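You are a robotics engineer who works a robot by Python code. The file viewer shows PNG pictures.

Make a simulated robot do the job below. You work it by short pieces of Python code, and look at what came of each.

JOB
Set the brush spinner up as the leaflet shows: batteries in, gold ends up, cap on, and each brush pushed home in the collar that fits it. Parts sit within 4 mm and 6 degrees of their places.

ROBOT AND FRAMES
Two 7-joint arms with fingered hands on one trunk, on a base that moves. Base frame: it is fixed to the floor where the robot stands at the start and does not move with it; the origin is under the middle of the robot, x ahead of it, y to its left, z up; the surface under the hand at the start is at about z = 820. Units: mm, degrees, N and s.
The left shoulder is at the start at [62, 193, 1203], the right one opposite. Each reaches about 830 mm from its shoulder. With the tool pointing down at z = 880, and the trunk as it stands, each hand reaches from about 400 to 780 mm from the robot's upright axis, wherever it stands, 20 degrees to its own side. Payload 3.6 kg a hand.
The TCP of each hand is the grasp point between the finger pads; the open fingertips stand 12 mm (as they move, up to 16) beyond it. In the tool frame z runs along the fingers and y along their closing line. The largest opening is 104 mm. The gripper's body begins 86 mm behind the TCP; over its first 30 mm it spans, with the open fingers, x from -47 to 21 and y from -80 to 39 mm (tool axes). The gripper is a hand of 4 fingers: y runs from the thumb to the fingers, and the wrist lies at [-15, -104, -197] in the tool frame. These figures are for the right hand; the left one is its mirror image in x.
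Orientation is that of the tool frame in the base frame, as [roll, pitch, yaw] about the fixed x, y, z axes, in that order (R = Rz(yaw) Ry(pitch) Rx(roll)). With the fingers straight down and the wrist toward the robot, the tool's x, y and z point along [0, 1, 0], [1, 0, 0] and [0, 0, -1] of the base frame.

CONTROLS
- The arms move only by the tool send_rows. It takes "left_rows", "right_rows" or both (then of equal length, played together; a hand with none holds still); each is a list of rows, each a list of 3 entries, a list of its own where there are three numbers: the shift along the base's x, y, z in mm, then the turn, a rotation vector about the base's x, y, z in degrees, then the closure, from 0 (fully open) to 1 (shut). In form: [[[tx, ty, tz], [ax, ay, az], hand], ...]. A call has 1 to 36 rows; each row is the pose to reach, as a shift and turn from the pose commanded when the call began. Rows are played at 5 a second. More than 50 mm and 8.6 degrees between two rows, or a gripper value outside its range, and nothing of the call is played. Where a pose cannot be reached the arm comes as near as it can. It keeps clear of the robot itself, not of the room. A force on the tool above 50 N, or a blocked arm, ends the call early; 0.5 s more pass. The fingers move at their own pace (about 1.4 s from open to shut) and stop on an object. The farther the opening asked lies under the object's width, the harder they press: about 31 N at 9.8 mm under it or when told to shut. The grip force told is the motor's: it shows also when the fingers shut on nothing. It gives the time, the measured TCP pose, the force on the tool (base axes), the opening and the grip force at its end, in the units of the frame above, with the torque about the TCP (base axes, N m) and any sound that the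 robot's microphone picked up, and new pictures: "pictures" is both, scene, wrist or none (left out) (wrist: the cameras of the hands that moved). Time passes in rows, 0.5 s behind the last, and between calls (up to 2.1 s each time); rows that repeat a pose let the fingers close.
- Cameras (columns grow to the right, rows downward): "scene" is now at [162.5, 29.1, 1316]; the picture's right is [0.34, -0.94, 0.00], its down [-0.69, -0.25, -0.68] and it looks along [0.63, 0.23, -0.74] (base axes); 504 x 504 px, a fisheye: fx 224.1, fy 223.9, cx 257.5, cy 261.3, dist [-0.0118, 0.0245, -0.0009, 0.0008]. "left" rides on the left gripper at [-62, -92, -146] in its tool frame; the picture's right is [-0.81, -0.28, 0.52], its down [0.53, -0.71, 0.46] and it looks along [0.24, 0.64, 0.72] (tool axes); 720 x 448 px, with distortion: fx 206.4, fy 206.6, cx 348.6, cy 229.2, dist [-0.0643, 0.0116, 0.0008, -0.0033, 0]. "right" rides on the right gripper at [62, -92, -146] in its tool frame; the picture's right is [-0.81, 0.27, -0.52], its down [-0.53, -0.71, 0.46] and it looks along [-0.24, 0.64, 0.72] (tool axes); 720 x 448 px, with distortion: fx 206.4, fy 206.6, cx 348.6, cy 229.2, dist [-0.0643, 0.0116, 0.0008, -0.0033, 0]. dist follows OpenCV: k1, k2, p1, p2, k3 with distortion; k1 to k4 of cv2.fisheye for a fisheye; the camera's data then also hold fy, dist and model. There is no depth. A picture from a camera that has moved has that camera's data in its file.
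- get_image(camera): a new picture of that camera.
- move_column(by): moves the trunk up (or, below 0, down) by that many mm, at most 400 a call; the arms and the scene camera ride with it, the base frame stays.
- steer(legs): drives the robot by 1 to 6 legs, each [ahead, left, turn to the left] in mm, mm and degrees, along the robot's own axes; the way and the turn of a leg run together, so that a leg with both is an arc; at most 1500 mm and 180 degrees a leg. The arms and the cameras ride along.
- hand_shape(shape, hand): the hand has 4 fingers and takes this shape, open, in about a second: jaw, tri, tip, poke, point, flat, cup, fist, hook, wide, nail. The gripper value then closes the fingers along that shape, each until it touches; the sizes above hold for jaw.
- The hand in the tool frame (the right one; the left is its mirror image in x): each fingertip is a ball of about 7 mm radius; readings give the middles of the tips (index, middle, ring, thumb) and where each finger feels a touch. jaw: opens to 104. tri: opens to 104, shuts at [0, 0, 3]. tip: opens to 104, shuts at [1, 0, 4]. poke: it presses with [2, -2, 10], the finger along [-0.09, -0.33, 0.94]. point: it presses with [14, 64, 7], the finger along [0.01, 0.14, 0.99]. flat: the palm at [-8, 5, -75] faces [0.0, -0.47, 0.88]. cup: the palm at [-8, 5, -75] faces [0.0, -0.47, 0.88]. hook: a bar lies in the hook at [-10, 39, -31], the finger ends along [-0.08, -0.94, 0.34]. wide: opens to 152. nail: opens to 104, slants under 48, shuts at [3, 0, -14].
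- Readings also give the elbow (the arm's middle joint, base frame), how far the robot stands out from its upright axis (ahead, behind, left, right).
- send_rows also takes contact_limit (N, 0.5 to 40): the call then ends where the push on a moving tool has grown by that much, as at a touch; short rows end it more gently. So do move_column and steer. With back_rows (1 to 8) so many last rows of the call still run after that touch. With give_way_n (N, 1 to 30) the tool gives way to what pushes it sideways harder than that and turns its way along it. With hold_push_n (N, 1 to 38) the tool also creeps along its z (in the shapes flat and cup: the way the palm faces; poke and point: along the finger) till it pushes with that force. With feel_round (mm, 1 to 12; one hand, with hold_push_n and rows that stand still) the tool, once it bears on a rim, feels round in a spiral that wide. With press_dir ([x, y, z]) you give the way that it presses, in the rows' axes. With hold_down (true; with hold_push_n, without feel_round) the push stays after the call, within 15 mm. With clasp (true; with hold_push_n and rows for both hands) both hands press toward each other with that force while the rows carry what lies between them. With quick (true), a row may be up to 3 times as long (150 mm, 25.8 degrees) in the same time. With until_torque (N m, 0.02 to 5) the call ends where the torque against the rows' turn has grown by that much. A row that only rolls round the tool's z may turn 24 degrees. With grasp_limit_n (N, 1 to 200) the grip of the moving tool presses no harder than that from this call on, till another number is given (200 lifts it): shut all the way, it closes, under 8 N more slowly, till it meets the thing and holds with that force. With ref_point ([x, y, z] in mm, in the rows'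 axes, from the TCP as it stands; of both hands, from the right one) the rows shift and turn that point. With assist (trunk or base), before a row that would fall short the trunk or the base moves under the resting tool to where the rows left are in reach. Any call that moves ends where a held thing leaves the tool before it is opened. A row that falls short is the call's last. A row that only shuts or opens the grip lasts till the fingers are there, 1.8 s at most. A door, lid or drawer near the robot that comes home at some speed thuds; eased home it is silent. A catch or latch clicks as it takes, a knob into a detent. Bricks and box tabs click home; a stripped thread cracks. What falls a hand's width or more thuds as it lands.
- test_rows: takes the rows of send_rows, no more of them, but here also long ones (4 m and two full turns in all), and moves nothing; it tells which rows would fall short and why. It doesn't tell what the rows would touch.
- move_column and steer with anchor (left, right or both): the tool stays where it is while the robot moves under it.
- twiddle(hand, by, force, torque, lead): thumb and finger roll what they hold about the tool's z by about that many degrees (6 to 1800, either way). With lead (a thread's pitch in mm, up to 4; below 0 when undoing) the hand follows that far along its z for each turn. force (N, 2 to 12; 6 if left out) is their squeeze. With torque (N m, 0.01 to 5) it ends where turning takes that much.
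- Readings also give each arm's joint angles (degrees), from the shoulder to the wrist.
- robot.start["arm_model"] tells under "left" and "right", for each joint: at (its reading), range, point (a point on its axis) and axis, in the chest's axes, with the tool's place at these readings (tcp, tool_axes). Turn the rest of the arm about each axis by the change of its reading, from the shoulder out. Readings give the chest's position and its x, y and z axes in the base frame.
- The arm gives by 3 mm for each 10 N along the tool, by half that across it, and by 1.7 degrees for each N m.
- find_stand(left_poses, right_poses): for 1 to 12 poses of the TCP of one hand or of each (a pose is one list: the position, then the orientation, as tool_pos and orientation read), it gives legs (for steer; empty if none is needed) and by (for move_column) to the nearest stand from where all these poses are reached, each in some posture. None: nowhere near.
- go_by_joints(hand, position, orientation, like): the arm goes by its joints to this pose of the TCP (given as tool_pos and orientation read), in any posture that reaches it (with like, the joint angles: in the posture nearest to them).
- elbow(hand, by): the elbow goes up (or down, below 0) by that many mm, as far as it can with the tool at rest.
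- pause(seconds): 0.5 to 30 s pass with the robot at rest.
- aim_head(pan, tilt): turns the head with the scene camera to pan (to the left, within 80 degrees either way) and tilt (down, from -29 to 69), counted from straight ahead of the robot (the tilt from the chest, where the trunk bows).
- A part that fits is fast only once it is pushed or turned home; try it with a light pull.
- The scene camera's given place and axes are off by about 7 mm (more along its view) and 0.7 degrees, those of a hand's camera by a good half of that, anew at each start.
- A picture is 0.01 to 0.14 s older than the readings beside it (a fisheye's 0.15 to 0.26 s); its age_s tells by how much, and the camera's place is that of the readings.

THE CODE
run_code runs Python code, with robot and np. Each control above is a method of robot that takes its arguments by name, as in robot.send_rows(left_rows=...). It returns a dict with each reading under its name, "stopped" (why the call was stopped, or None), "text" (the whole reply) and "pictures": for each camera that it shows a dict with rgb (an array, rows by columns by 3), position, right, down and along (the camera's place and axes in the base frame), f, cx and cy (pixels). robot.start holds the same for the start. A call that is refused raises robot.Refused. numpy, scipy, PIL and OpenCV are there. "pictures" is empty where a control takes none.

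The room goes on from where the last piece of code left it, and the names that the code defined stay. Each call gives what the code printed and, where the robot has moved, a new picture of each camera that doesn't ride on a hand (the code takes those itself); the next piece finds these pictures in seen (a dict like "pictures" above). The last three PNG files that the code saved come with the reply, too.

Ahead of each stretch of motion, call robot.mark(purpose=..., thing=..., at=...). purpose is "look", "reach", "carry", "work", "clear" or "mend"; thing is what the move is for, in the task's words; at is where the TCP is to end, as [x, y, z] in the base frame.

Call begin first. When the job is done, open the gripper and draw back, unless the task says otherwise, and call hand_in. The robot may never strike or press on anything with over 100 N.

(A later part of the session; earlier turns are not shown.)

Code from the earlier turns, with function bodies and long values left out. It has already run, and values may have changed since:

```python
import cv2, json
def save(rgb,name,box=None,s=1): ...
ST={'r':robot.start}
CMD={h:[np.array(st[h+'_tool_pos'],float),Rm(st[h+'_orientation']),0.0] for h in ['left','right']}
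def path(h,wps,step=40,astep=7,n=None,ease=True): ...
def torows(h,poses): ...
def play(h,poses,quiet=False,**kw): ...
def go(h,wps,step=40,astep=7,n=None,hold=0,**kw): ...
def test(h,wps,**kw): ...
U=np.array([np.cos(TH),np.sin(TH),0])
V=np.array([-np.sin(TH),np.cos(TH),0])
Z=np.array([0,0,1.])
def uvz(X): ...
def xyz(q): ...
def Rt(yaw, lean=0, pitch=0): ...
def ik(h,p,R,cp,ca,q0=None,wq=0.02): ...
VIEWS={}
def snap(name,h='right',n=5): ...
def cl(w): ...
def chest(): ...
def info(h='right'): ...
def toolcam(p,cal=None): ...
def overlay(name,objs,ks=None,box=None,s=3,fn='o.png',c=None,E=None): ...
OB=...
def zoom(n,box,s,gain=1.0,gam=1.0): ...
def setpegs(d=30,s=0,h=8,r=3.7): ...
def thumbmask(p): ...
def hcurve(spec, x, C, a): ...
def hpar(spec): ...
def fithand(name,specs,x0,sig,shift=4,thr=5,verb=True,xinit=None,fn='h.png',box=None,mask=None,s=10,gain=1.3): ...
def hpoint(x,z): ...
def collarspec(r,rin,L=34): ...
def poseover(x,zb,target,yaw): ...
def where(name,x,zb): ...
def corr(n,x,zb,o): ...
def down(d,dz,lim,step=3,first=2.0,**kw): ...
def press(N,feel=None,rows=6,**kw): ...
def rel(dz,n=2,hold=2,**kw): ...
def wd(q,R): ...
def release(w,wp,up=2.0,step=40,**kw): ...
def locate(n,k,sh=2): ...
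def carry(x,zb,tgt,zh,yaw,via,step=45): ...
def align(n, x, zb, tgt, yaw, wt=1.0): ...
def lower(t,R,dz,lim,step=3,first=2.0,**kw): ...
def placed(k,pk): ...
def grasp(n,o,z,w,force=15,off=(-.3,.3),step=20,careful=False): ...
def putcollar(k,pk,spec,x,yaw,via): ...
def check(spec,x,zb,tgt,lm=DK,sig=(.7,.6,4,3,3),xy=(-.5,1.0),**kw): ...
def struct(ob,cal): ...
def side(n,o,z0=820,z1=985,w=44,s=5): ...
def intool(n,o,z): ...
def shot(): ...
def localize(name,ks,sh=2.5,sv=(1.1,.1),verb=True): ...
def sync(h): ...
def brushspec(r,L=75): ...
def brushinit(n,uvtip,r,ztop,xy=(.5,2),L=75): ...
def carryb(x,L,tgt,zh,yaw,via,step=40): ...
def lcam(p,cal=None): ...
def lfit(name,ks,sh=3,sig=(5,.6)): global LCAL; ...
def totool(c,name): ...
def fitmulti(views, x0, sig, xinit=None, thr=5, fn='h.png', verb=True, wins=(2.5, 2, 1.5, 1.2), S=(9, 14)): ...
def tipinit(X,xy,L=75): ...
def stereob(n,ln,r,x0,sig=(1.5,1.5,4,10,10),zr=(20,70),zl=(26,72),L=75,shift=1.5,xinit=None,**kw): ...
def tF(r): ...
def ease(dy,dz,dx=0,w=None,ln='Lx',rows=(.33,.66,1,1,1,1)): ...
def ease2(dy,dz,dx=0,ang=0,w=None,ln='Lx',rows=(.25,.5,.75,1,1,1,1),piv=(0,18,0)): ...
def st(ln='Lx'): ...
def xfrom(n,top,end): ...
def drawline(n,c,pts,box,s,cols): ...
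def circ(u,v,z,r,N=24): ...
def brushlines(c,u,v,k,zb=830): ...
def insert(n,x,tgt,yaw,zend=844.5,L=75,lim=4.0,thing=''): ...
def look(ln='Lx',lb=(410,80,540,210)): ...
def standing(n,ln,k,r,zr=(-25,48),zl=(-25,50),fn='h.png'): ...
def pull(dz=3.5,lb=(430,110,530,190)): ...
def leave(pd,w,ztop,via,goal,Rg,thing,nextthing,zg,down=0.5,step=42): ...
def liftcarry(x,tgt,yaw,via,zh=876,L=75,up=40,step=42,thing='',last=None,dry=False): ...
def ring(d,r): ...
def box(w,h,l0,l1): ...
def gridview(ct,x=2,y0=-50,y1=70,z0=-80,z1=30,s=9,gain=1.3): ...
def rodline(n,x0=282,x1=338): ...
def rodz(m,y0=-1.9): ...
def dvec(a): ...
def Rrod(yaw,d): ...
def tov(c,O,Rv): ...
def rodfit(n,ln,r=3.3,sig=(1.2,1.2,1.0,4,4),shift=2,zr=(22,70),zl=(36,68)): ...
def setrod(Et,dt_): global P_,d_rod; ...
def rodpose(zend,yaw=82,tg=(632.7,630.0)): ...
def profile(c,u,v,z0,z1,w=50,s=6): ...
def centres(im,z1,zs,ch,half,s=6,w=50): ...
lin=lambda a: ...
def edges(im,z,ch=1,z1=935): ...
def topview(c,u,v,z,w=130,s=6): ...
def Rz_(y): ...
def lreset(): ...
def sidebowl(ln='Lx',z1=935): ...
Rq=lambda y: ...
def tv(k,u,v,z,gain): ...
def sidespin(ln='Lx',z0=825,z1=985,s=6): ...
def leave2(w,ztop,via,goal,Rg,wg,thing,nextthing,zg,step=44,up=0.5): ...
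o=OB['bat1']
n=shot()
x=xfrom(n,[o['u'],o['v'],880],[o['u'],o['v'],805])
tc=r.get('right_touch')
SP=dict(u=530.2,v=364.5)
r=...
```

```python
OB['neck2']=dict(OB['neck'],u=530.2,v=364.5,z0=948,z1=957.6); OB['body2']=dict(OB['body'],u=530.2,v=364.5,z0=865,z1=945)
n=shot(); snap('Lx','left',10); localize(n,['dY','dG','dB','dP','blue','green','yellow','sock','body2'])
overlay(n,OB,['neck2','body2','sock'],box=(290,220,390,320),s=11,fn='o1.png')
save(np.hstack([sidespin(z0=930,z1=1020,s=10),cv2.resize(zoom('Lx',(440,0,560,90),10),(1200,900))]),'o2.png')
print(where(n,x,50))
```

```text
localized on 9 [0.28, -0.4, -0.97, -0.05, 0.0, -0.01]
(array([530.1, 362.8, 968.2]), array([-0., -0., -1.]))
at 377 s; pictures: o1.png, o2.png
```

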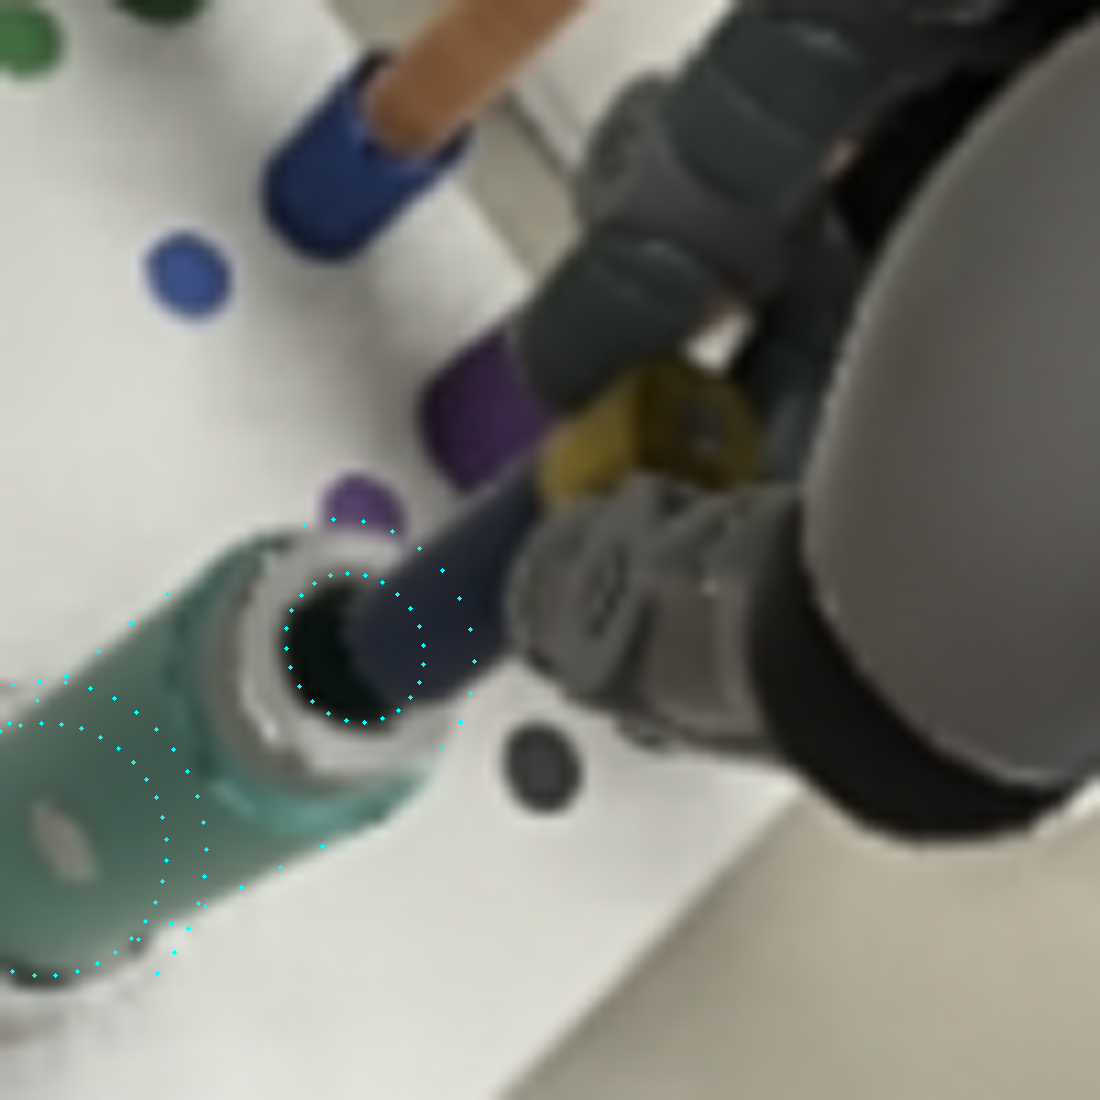

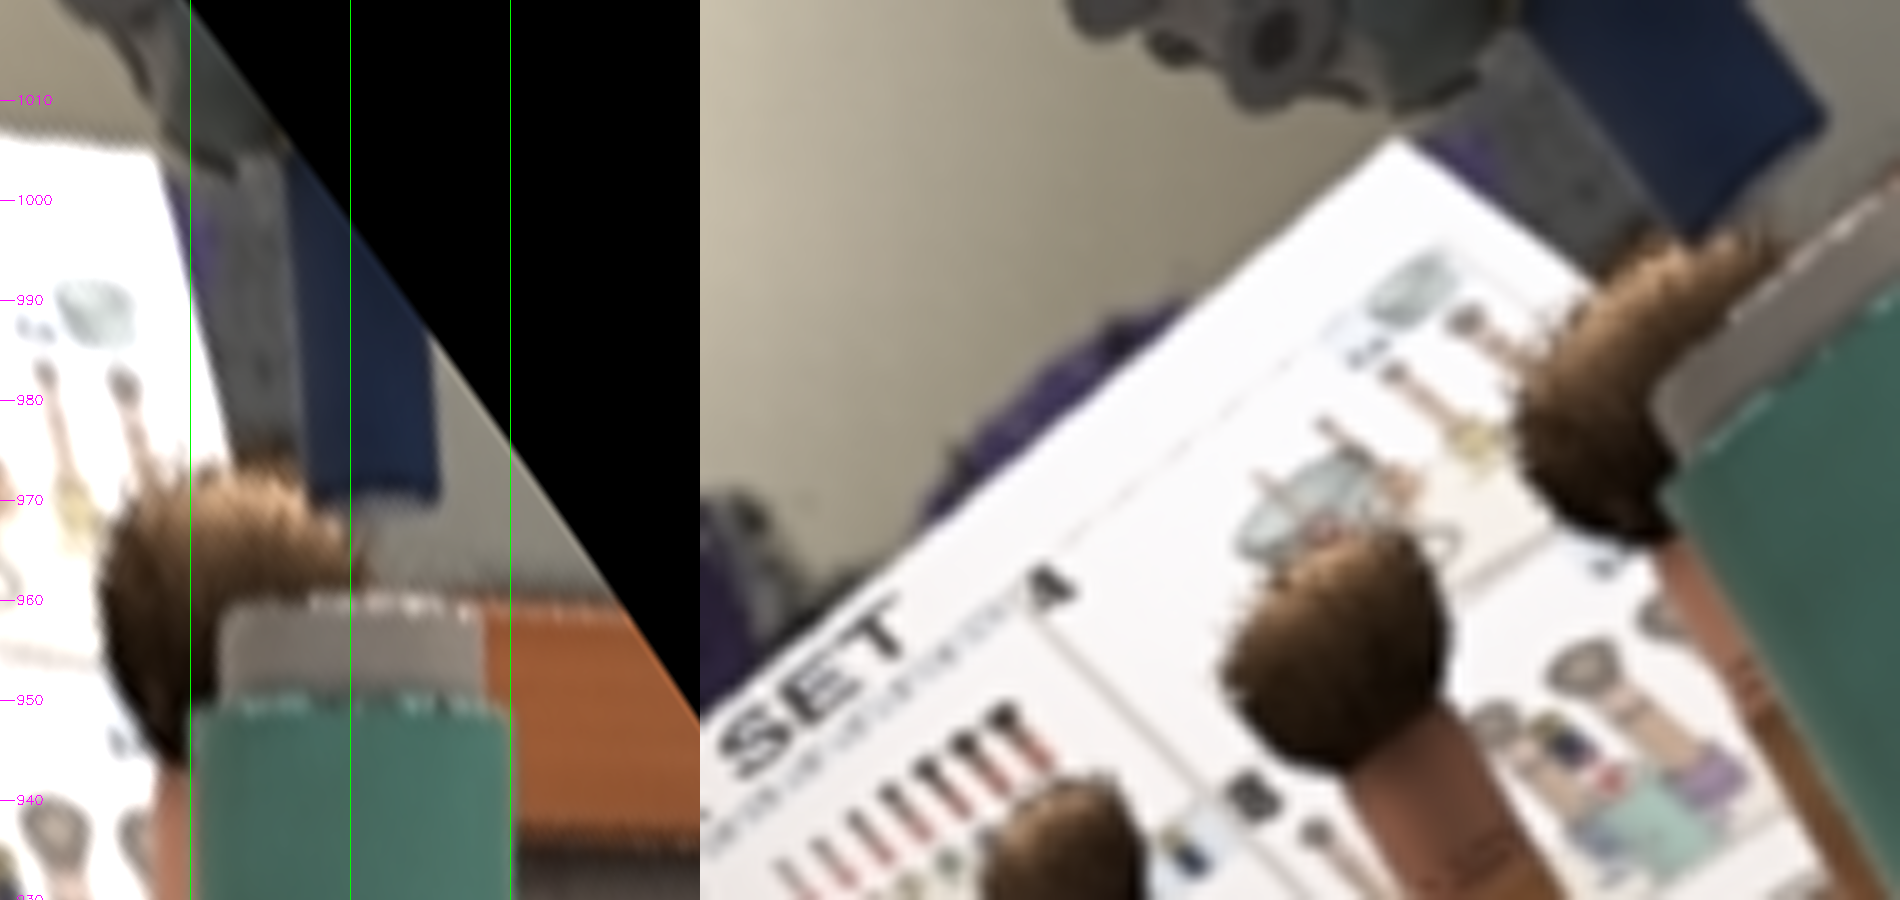

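```python
print(collarspec(7,3,50))
lreset(); _=lfit('Lx',['green','blue','purple','yellow','sock'],sig=(2,.25))
nk=locate(n,'neck2'); print(nk)
def batfit(n,ln,x0,r=6.9,L=49.3,sig=(.8,1.0,1.5,6,6),zl=(26,46)):
    cl_=totool(lcam(VIEWS[ln]),n); cr=toolcam(VIEWS[n]); m=thumbmask(VIEWS[n])
    sr=[('l',r,4,46),('r',r,30,46),('near',r-.3,L-.3),('far',r-.4,0.6)]; sl=[('l',r,18,46),('r',r,*zl),('near',r-1,L)]
    x=fitmulti([(cr,sr,m,2),(cl_,sl,None,2)],x0,list(sig)); w,a=where(n,x,L); print('end',np.round(w,1),'tilt',np.round(np.degrees(a[:2]),1)); return x
x0=np.array([0.3,1.2,-9.4,0,0]); x2=batfit(n,'Lx',x0)
```

```text
[('c', 7, 0), ('l', 7, 1, 50), ('r', 7, 1, 50), ('near', 7, 50)]
left cam [-1.43, 3.17, -0.1, -0.26, -0.22, -0.18] n 182 med 0.13
located neck2 529.3 364.3 was 530.2 364.5 n 26
{'u': np.float64(529.2795010877993), 'v': np.float64(364.2780614366947), 'z0': 948, 'z1': 957.6, 'r': np.float64(13.271757521563456), 'rin': np.float64(7.564599695031287), 'kinds': ('far', 'in')}
stereo [0.15, 2.96, -8.92, 5.43, 0.98] sd [0.3 0.4 0.3 0.7 0.6] n [np.int64(52), np.int64(39)] med 0.31
end [528.7 362.2 968.6] tilt [-5.4 -1.9]
at 377 s; pictures: h.png
```

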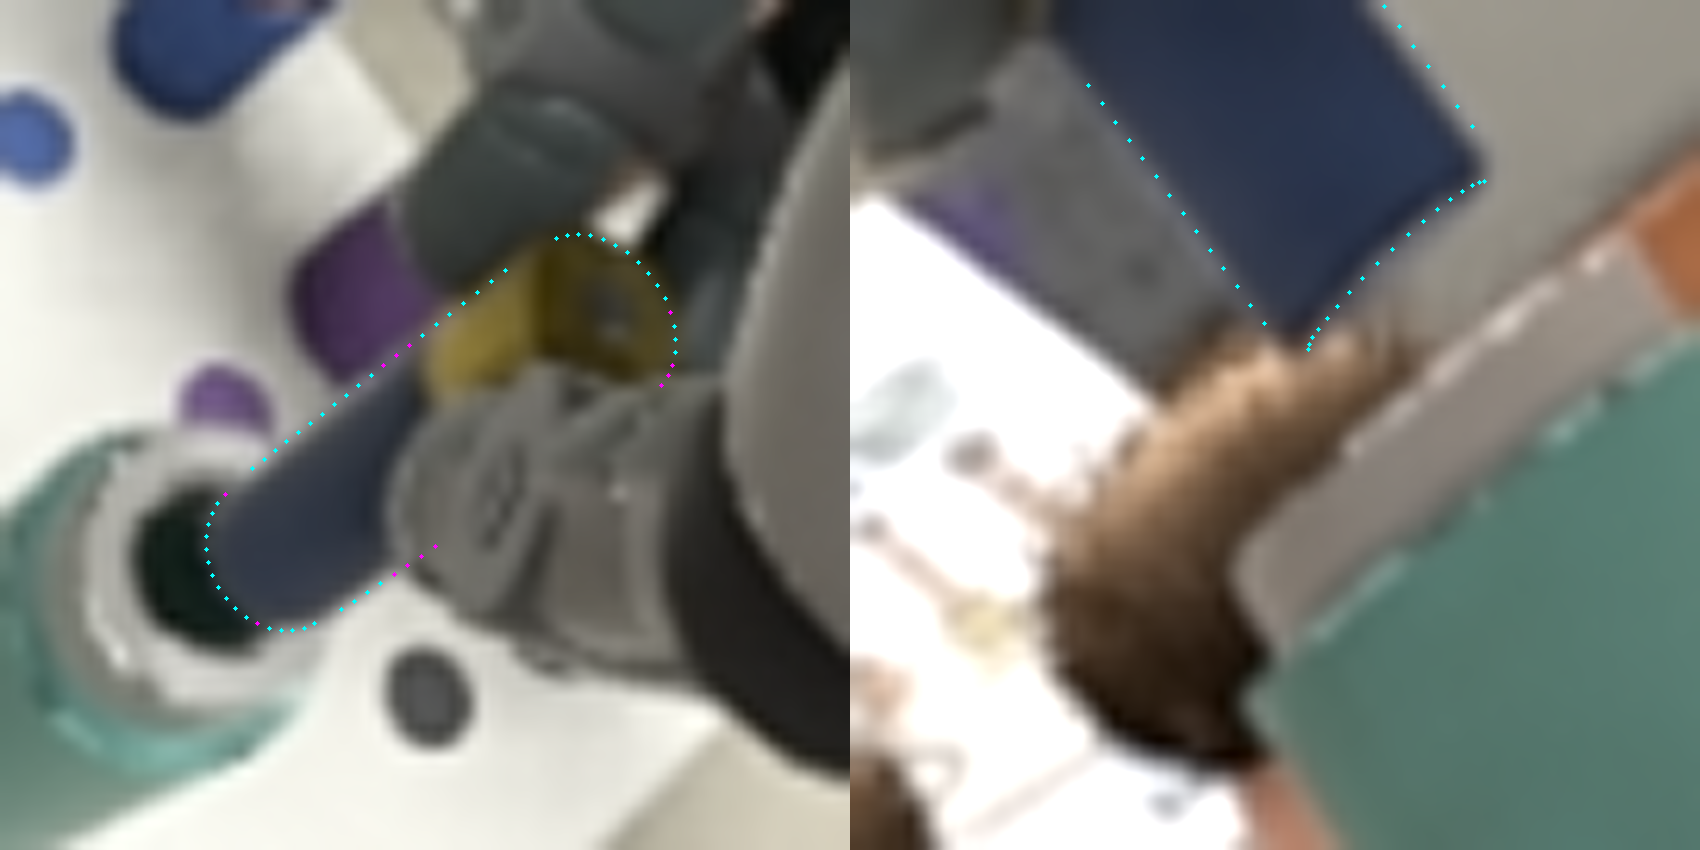

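```python
x=x2; OB['neck2'].update(z1=958.6); nk=locate(n,'neck2'); LB=49.3
t,R,z=align(n,x,LB,nk,30); c_=CMD['right'][2]
robot.mark(purpose='work',thing='first battery into the spinner',at=(t-Z*(z-930)).tolist())
r=go('right',[(t-Z*(z-963),R,None)],n=3); info()
n=shot(); snap('Lx','left',10); localize(n,['dY','dG','dB','dP','blue','green','yellow','sock','body2']); lreset(); _=lfit('Lx',['green','blue','purple','yellow','sock'],sig=(2,.25))
nk=locate(n,'neck2'); print(where(n,x,LB))
x2=batfit(n,'Lx',x,sig=(.5,.5,.3,2,2),zl=(22,44))
save(sidespin(z0=930,z1=1020,s=10),'o2.png')
```

```text
located neck2 528.7 364.3 was 530.2 364.5 n 26
offset [ 0.1 -1.7  1.2] [-0.06, 0.23, -0.23]
t 378.1 stopped None []
  right [445.3, 459.3, 1005.6] [174.2, 1.1, 131.4] F [-0.2, -0.9, 0.8] T [0.02, 0.02, 0.01] w 10.0 g 11.8 elb [502.5, 119.8, 1157.3]
tcp [ 526.7  363.1 1005.6] cmd [ 525.9  362.5 1006.6] elbow [ 516.2   19.  1157.3] q [103.5, 43.2, -80.8, 140.5, 43.0, -92.1, 80.0] tips [[9.6, 10.3, 3.9], [-7.5, 9.9, 3.5], [-25.5, -4.9, -65.1], [-0.1, -10.5, 2.9]] {'right_touch': [[5.2, 7.0, 2.6], [-4.3, 6.0, 3.6], None, [-0.4, -3.2, 1.7]]}
localized on 8 [0.74, 0.0, 0.07, -0.02, 0.02, 0.05]
left cam [-1.83, 3.08, -0.1, -0.23, -0.23, -0.18] n 183 med 0.14
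located neck2 529.1 364.3 was 530.2 364.5 n 23
(array([530.3, 364.6, 962.8]), array([ 0.,  0., -1.]))
stereo [0.4, 2.7, -9.09, 5.75, 1.98] sd [0.2 0.3 0.2 0.6 0.6] n [np.int64(56), np.int64(41)] med 0.3
end [529.4 365.1 963. ] tilt [-0.5  0.8]
at 378 s; pictures: scene, h.png, o2.png
```

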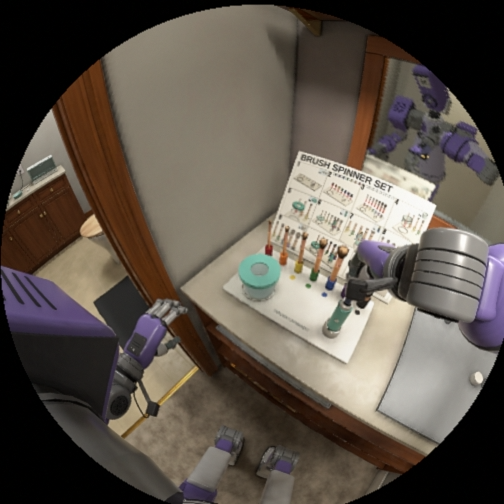

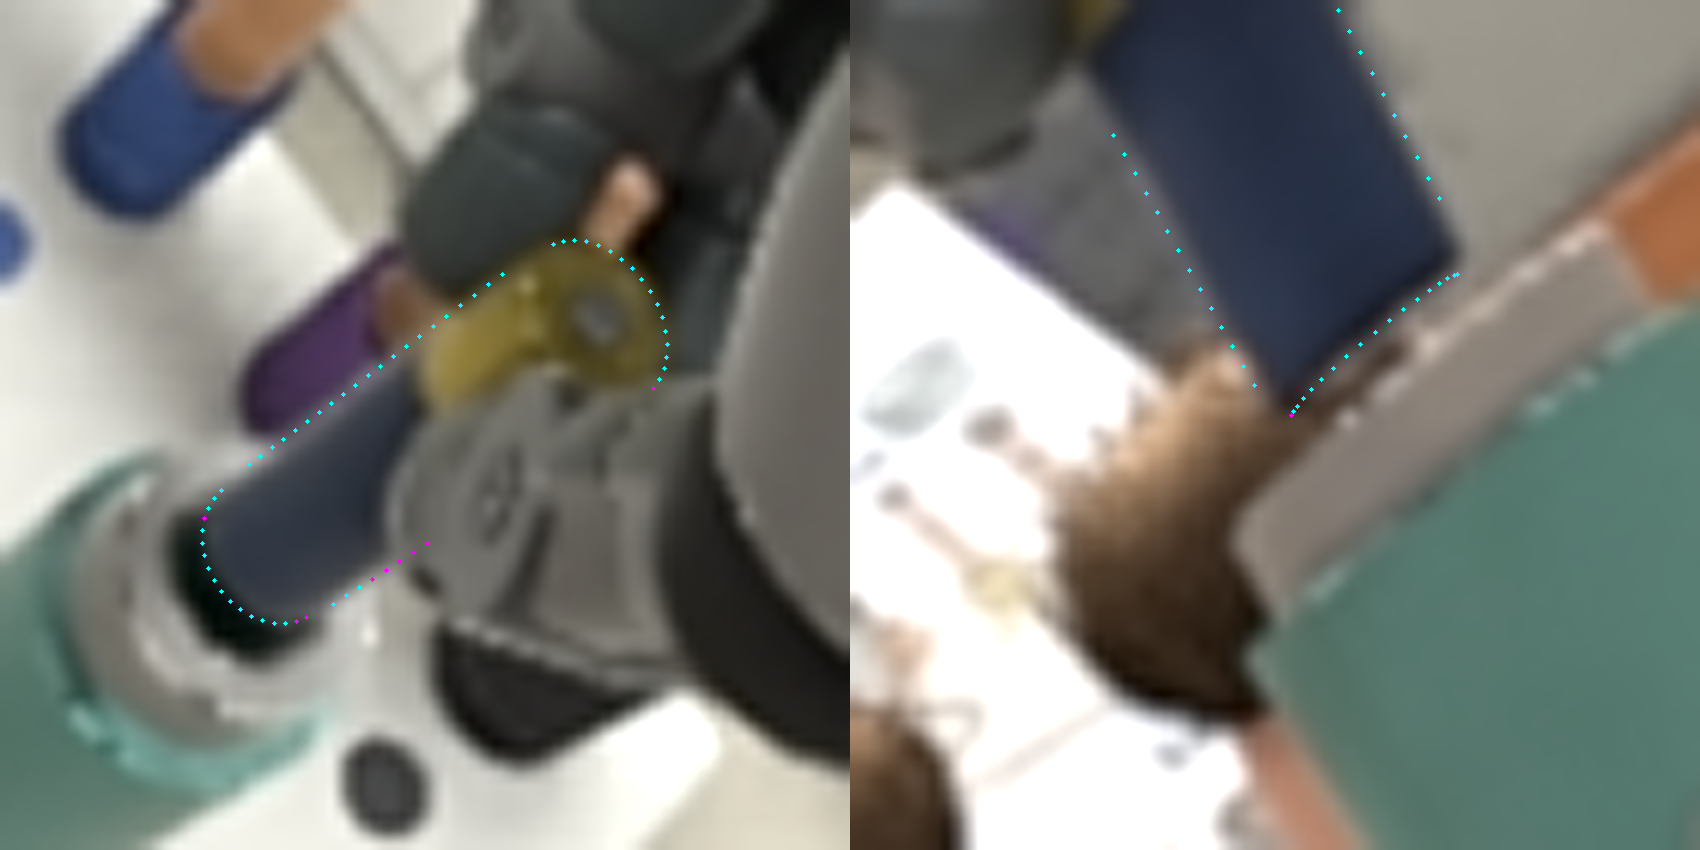

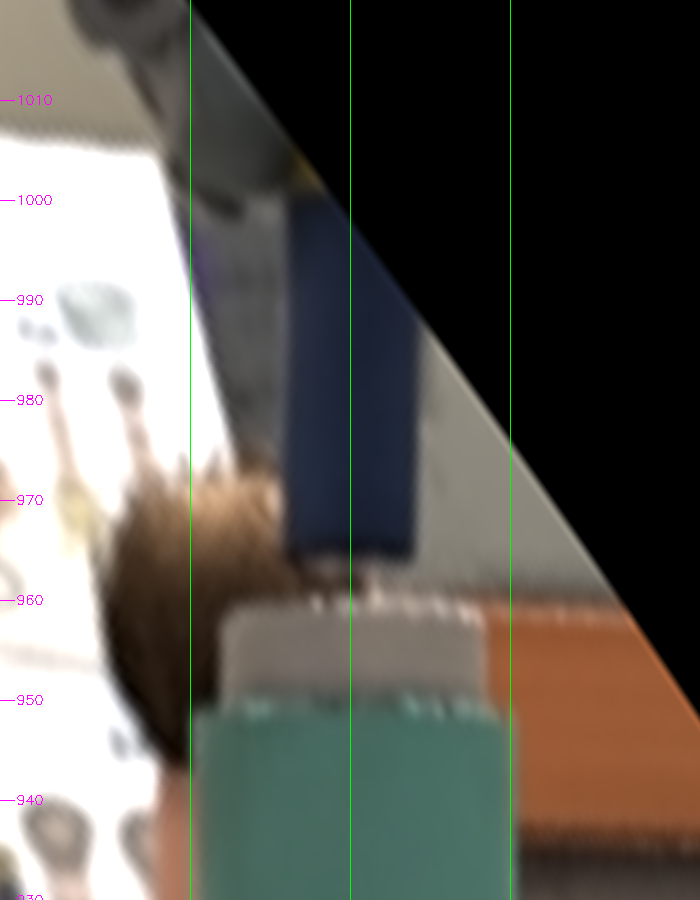

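```python
import inspect
print(CMD)
info()
print({k:OB[k] for k in ['bat2','cap','neck2','body2']})
print(nk, x2, LB, SP)
```

```text
{'left': [array([175.2, 682.2, 865.2]), array([[-0.5,  0.6,  0.6],
       [ 0.9,  0.3,  0.3],
       [-0. ,  0.7, -0.7]]), 0.4], 'right': [array([ 444.7,  458.6, 1006.6]), array([[-0.7,  0.7,  0.1],
       [ 0.8,  0.7,  0. ],
       [-0. ,  0.1, -1. ]]), 0.9538461538461539]}
tcp [ 526.7  363.1 1005.6] cmd [ 525.9  362.5 1006.6] elbow [ 516.2   19.  1157.3] q [103.5, 43.2, -80.8, 140.5, 43.0, -92.1, 80.0] tips [[9.6, 10.3, 3.9], [-7.5, 9.9, 3.5], [-25.5, -4.9, -65.1], [-0.1, -10.5, 2.9]] {'right_touch': [[5.2, 7.0, 2.6], [-4.3, 6.0, 3.6], None, [-0.4, -3.2, 1.7]]}
{'bat2': {'u': np.float64(651.3763001630181), 'v': np.float64(-251.029473543338), 'z0': 840, 'z1': np.float64(879.0292510358588), 'r': np.float64(6.6870982420052645), 'rin': 0, 'kinds': ('far', 'side')}, 'cap': {'u': np.float64(624.2378671490058), 'v': np.float64(-82.2983688704914), 'z0': 827.0, 'z1': np.float64(853.3217609222465), 'r': np.float64(15.995382343300953), 'rin': 0, 'kinds': ('far', 'side')}, 'neck2': {'u': 530.2, 'v': 364.5, 'z0': 948, 'z1': 958.6, 'r': np.float64(13.271757521563456), 'rin': np.float64(7.564599695031287), 'kinds': ('far', 'in')}, 'body2': {'u': 530.2, 'v': 364.5, 'z0': 865, 'z1': 945, 'r': np.float64(15.942492391458025), 'rin': 0, 'kinds': ('side',)}}
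{'u': np.float64(529.0973020572857), 'v': np.float64(364.2722379161531), 'z0': 948, 'z1': 958.6, 'r': np.float64(13.271757521563456), 'rin': np.float64(7.564599695031287), 'kinds': ('far', 'in')} [ 0.4  2.7 -9.1  5.7  2. ] 49.3 {'u': 530.2, 'v': 364.5}
at 378 s; pictures: none, as the robot has not moved
```

```python
n=look()
save(VIEWS[n]['rgb'],'o2.png')
localize(n,['dY','dG','dB','dP','blue','green','yellow','sock','body2'])
lreset(); lfit('Lx',['green','blue','purple','yellow','sock'],sig=(2,.25))
nk=locate(n,'neck2')
x3=batfit(n,'Lx',x0=x2)
print(x3)
save(sidespin('Lx',900,1030,6),'o3.png')
```

```text
localized on 8 [0.71, -0.04, 0.14, -0.01, 0.02, 0.06]
left cam [-1.9, 3.14, -0.17, -0.19, -0.24, -0.2] n 183 med 0.13
located neck2 529.2 364.2 was 530.2 364.5 n 25
stereo [0.64, 2.34, -9.31, 5.17, 1.6] sd [0.3 0.4 0.3 0.7 0.6] n [np.int64(53), np.int64(40)] med 0.21
end [529.4 365.1 963.2] tilt [0.2 0.7]
[ 0.6  2.3 -9.3  5.2  1.6]
at 378 s; pictures: o2.png, h.png, o3.png
```

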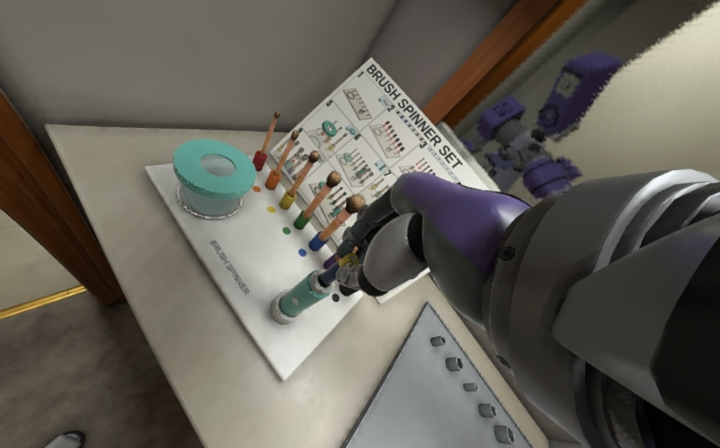

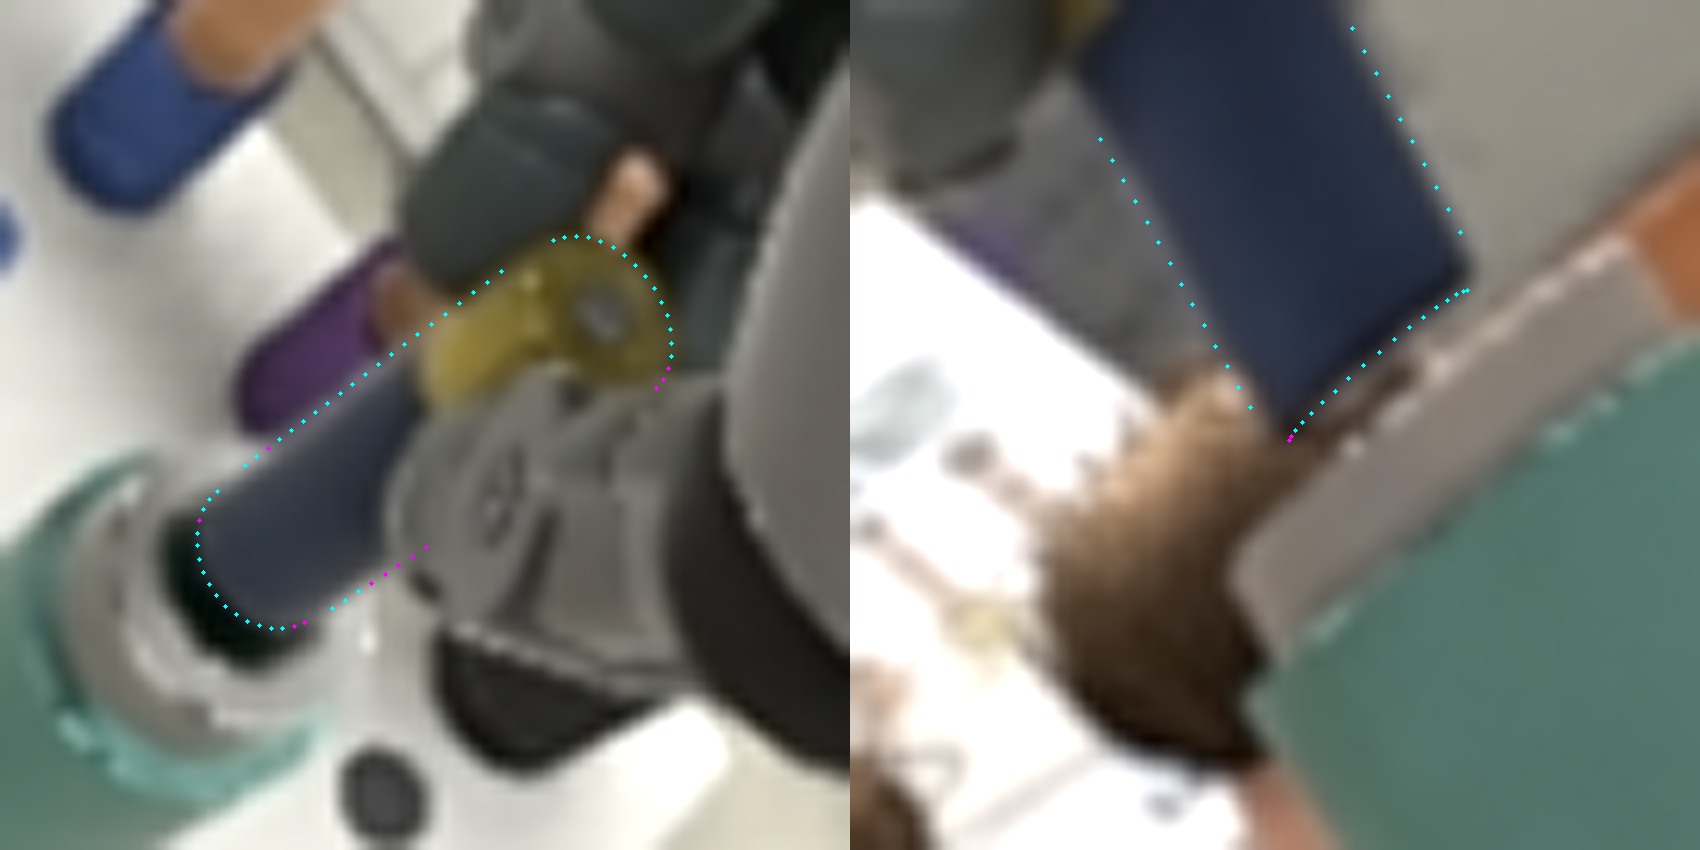

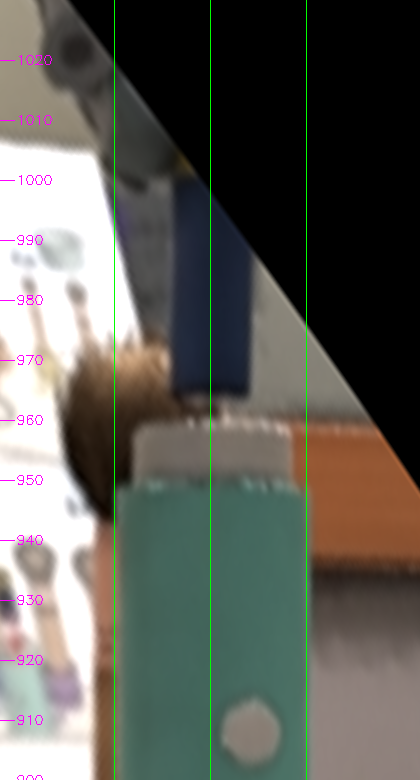

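```python
p0,R,c_=CMD['right']
sh=-0.1*U-0.6*V
robot.mark(purpose='work',thing='first battery into the spinner',at=(p0+sh-Z*32).tolist())
zs=[1.5,3,5.5,8,11,15,19,23,27,30,32]
r=play('right',[(p0+sh-Z*d,R,c_) for d in zs],contact_limit=3.5); info()
n=look(); save(sidespin('Lx',900,1030,6),'o3.png')
```

```text
t 380.6 stopped None []
  right [444.4, 457.5, 973.3] [174.3, 1.1, 131.4] F [0.0, -0.5, 0.5] T [0.01, -0.01, 0.0] w 10.0 g 12.0 elb [496.2, 114.8, 1136.1]
tcp [525.4 361.6 973.3] cmd [525.8 361.9 974.6] elbow [ 509.1   15.3 1136.1] q [98.9, 43.7, -84.1, 140.1, 35.9, -90.0, 80.4] tips [[9.6, 10.3, 3.9], [-7.5, 9.9, 3.5], [-25.5, -4.9, -65.1], [-0.1, -10.5, 2.9]] {'right_touch': [[5.3, 6.4, 2.8], [-4.4, 5.7, 3.0], None, [0.0, -4.0, 2.6]]}
at 381 s; pictures: scene, o1.png, o3.png
```

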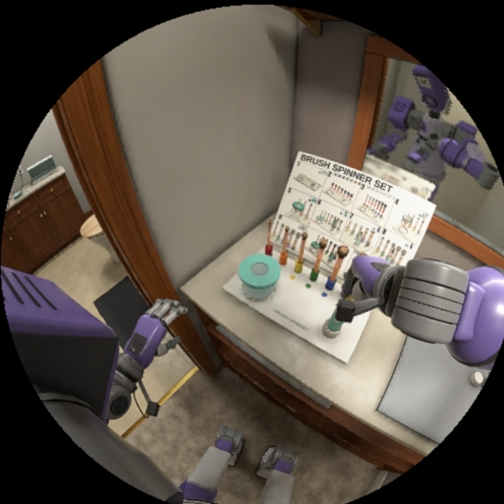

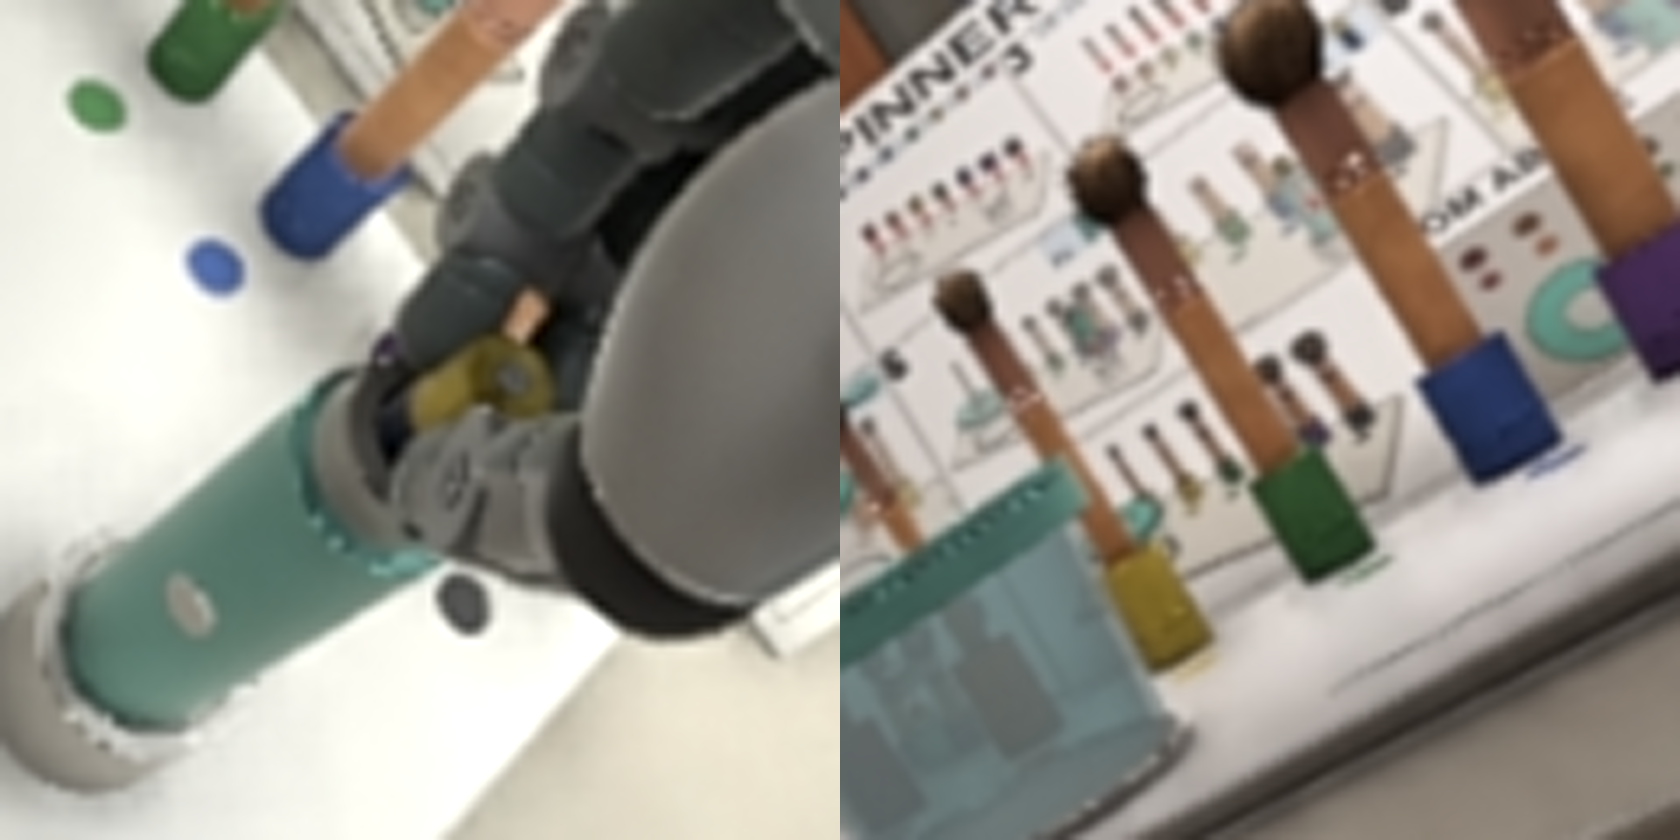

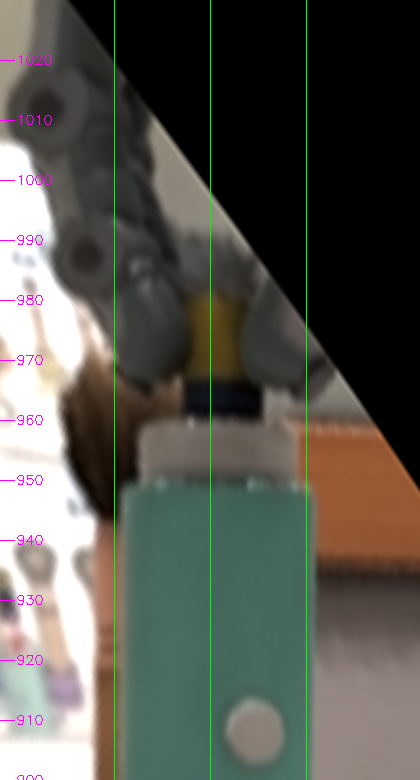

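```python
o=OB['bat2']
r=leave2(28,1000,[([565,270,1000],Rt(15)),([615,80,975],Rt(0)),([648,-215,925],Rt(-20))],[o['u']-.8,o['v']+.3,902],Rt(-20),28,'first battery','second battery',874)
print(r['text'][:600])
n=look(); save(sidespin('Lx',825,1000,5),'o3.png')
save(VIEWS[n]['rgb'],'o2.png')
```

```text
t 382.3 stopped None []
  right [442.4, 455.8, 996.7] [174.3, 1.1, 131.4] F [0.2, 0.2, -0.1] T [0.05, -0.01, -0.01] w 27.6 g 0.0 elb [498.8, 116.3, 1154.9]
t 386.0 stopped None []
  right [686.4, -118.7, 902.1] [179.9, -0.3, 81.5] F [-0.4, -0.5, -0.1] T [-0.01, -0.05, 0.01] w 25.8 g 0.2 elb [317.7, -118.7, 1217.6]
tcp [ 649.8 -250.9  902.1] cmd [ 650.6 -250.7  902. ] elbow [ 288.3 -178.7 1217.6] q [89.5, 102.0, -92.1, 81.5, 82.3, -29.2, 27.4] tips [[8.9, 21.6, 4.0], [-8.4, 21.4, 4.2], [-25.2, -6.6, -55.5], [-0.2, -22.5, 2.6]] {}
clock: 386.0
left_tool_pos: [173.7, 684.9, 865.7]
left_orientation: [135.0, 0.2, 119.0]
left_ft_force: [0.3, 0.0, -0.3]
left_ft_torque: [-0.01, 0.01, 0.03]
left_width: 62.8
left_gripper_force: 0.1
left_shape: jaw
left_fingertips: [[-6.0, 37.4, 3.9], [11.3, 37.5, 4.5], [26.7, 38.7, -0.3], [0.2, -38.7, 3.8]]
left_joint angles: [-36.9, 14.7, 13.2, 134.2, 26.7, 8.1, -6.9]
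left_elbow: [-253.4, 459.1, 1036.9]
right_tool_pos: [686.4, -118.7, 902.1]
right_orientation: [179.9, -0.3, 81.5]
right_ft_force: [-0.4, -0.5, -0.1]
right_ft_torque: [-0.01, -0.05, 0.01]
right_width: 25.8
right_gripper_force: 0.2
at 386 s; pictures: scene, o1.png, o3.png, o2.png
```

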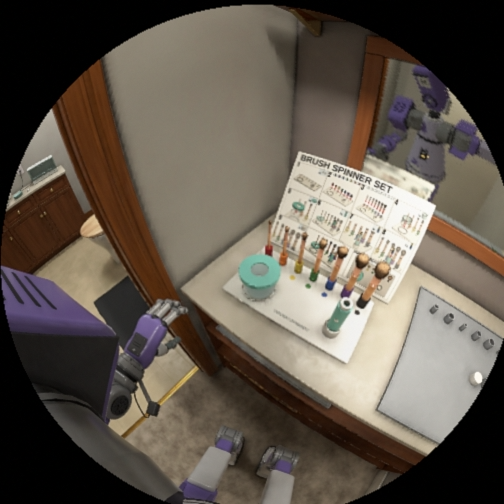

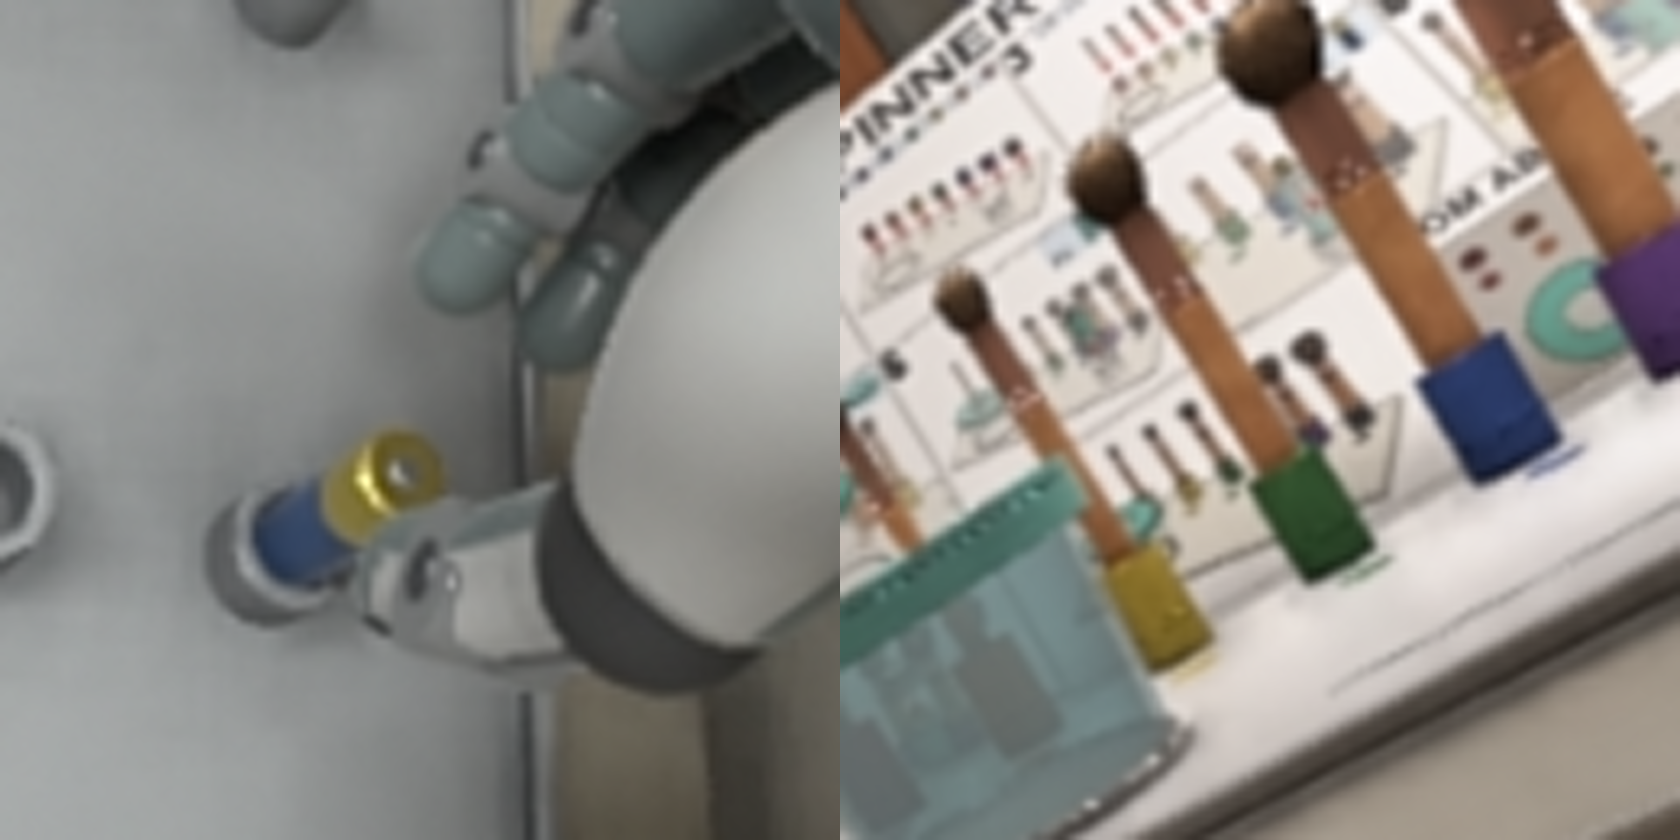

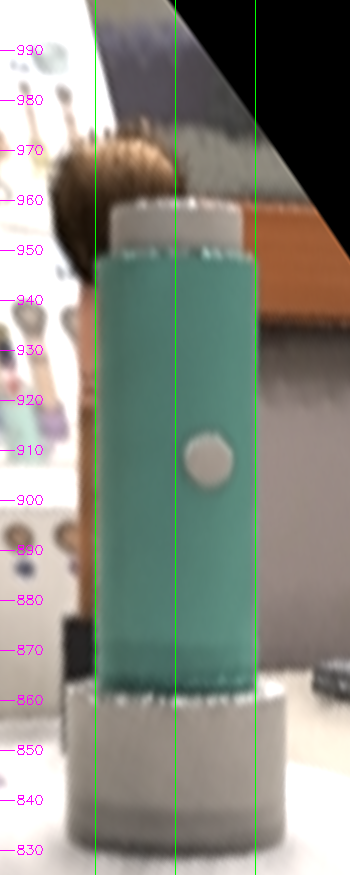

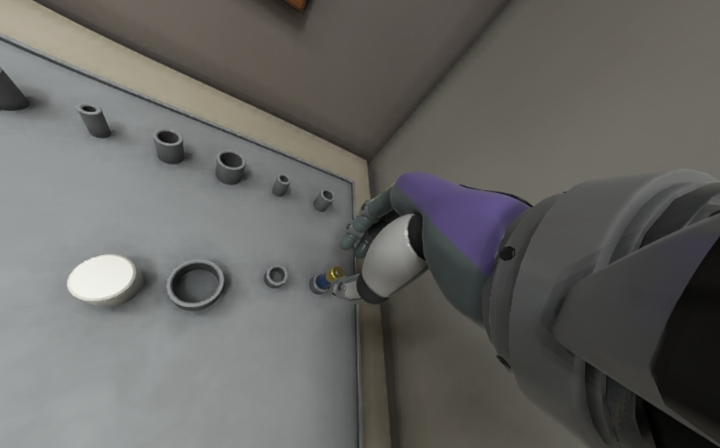

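```python
localize(n,['cap','bat2'])
o=locate(n,'bat2')
print(intool(n,o,874))
overlay(n,dict(OB,bat2=o),['cap','bat2'],box=(50,200,400,340),s=4,fn='o1.png')
```

```text
localized on 2 [1.14, 0.13, 0.41, -0.03, -0.0, 0.06]
located bat2 650.4 -251.6 was 651.4 -251.0 n 12
[-1.1 -0.1 28.6]
at 386 s; pictures: o1.png
```

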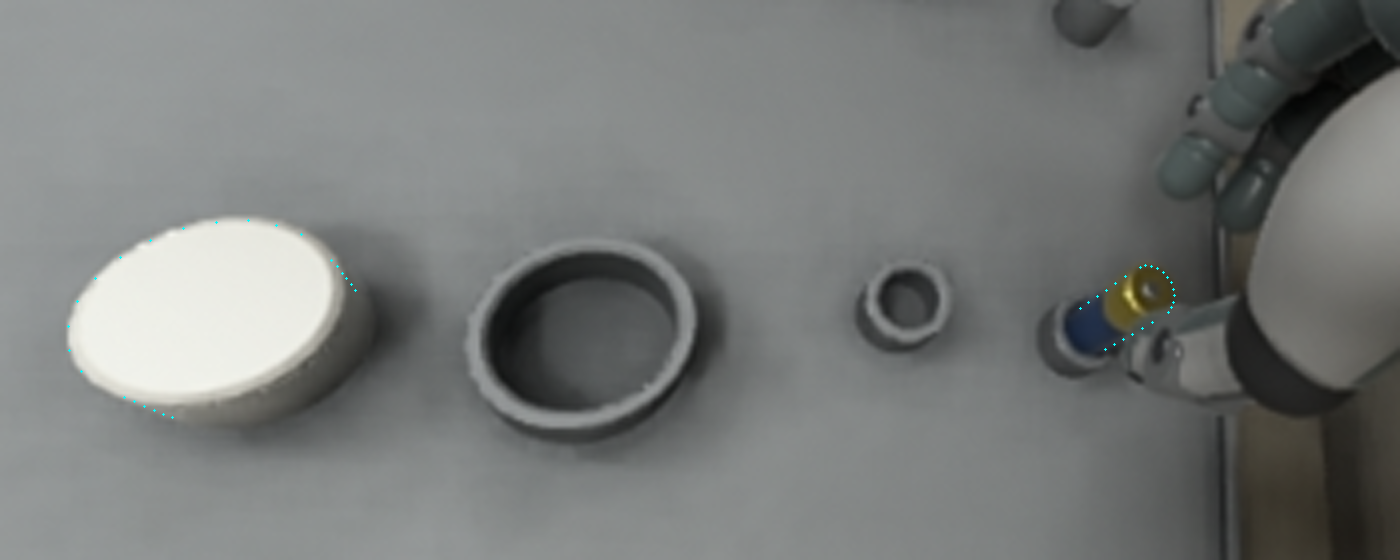

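```python
robot.mark(purpose='reach',thing='second battery',at=xyz([o['u'],o['v'],874]).tolist())
r=grasp(n,o,874,4.8,force=12,off=(0,.8),step=14)
n=shot(); save(zoom(n,(280,205,400,325),7,1.2,.85),'o1.png')
```

```text
offset [0.2 0.  0.6] [0.27, -0.11, 0.26]
t 388.3 stopped None []
  right [686.1, -118.8, 871.3] [179.8, -0.3, 81.6] F [-0.9, 0.3, -0.3] T [-0.01, -0.03, -0.03] w 8.0 g 9.4 elb [327.2, -114.1, 1212.1]
tcp [ 649.5 -250.9  871.3] cmd [ 649.6 -251.3  874. ] elbow [ 298.5 -176.  1212.1] q [87.2, 99.6, -95.5, 79.6, 81.0, -23.8, 30.5] tips [[9.5, 9.9, 4.5], [-9.0, 10.2, 4.0], [-24.5, -6.7, -60.8], [0.9, -9.8, 2.0]] {'right_touch': [[4.8, 7.2, 3.5], [-5.0, 6.7, 3.9], None, [1.2, -4.9, 2.7]]}
at 388 s; pictures: scene, o1.png
```

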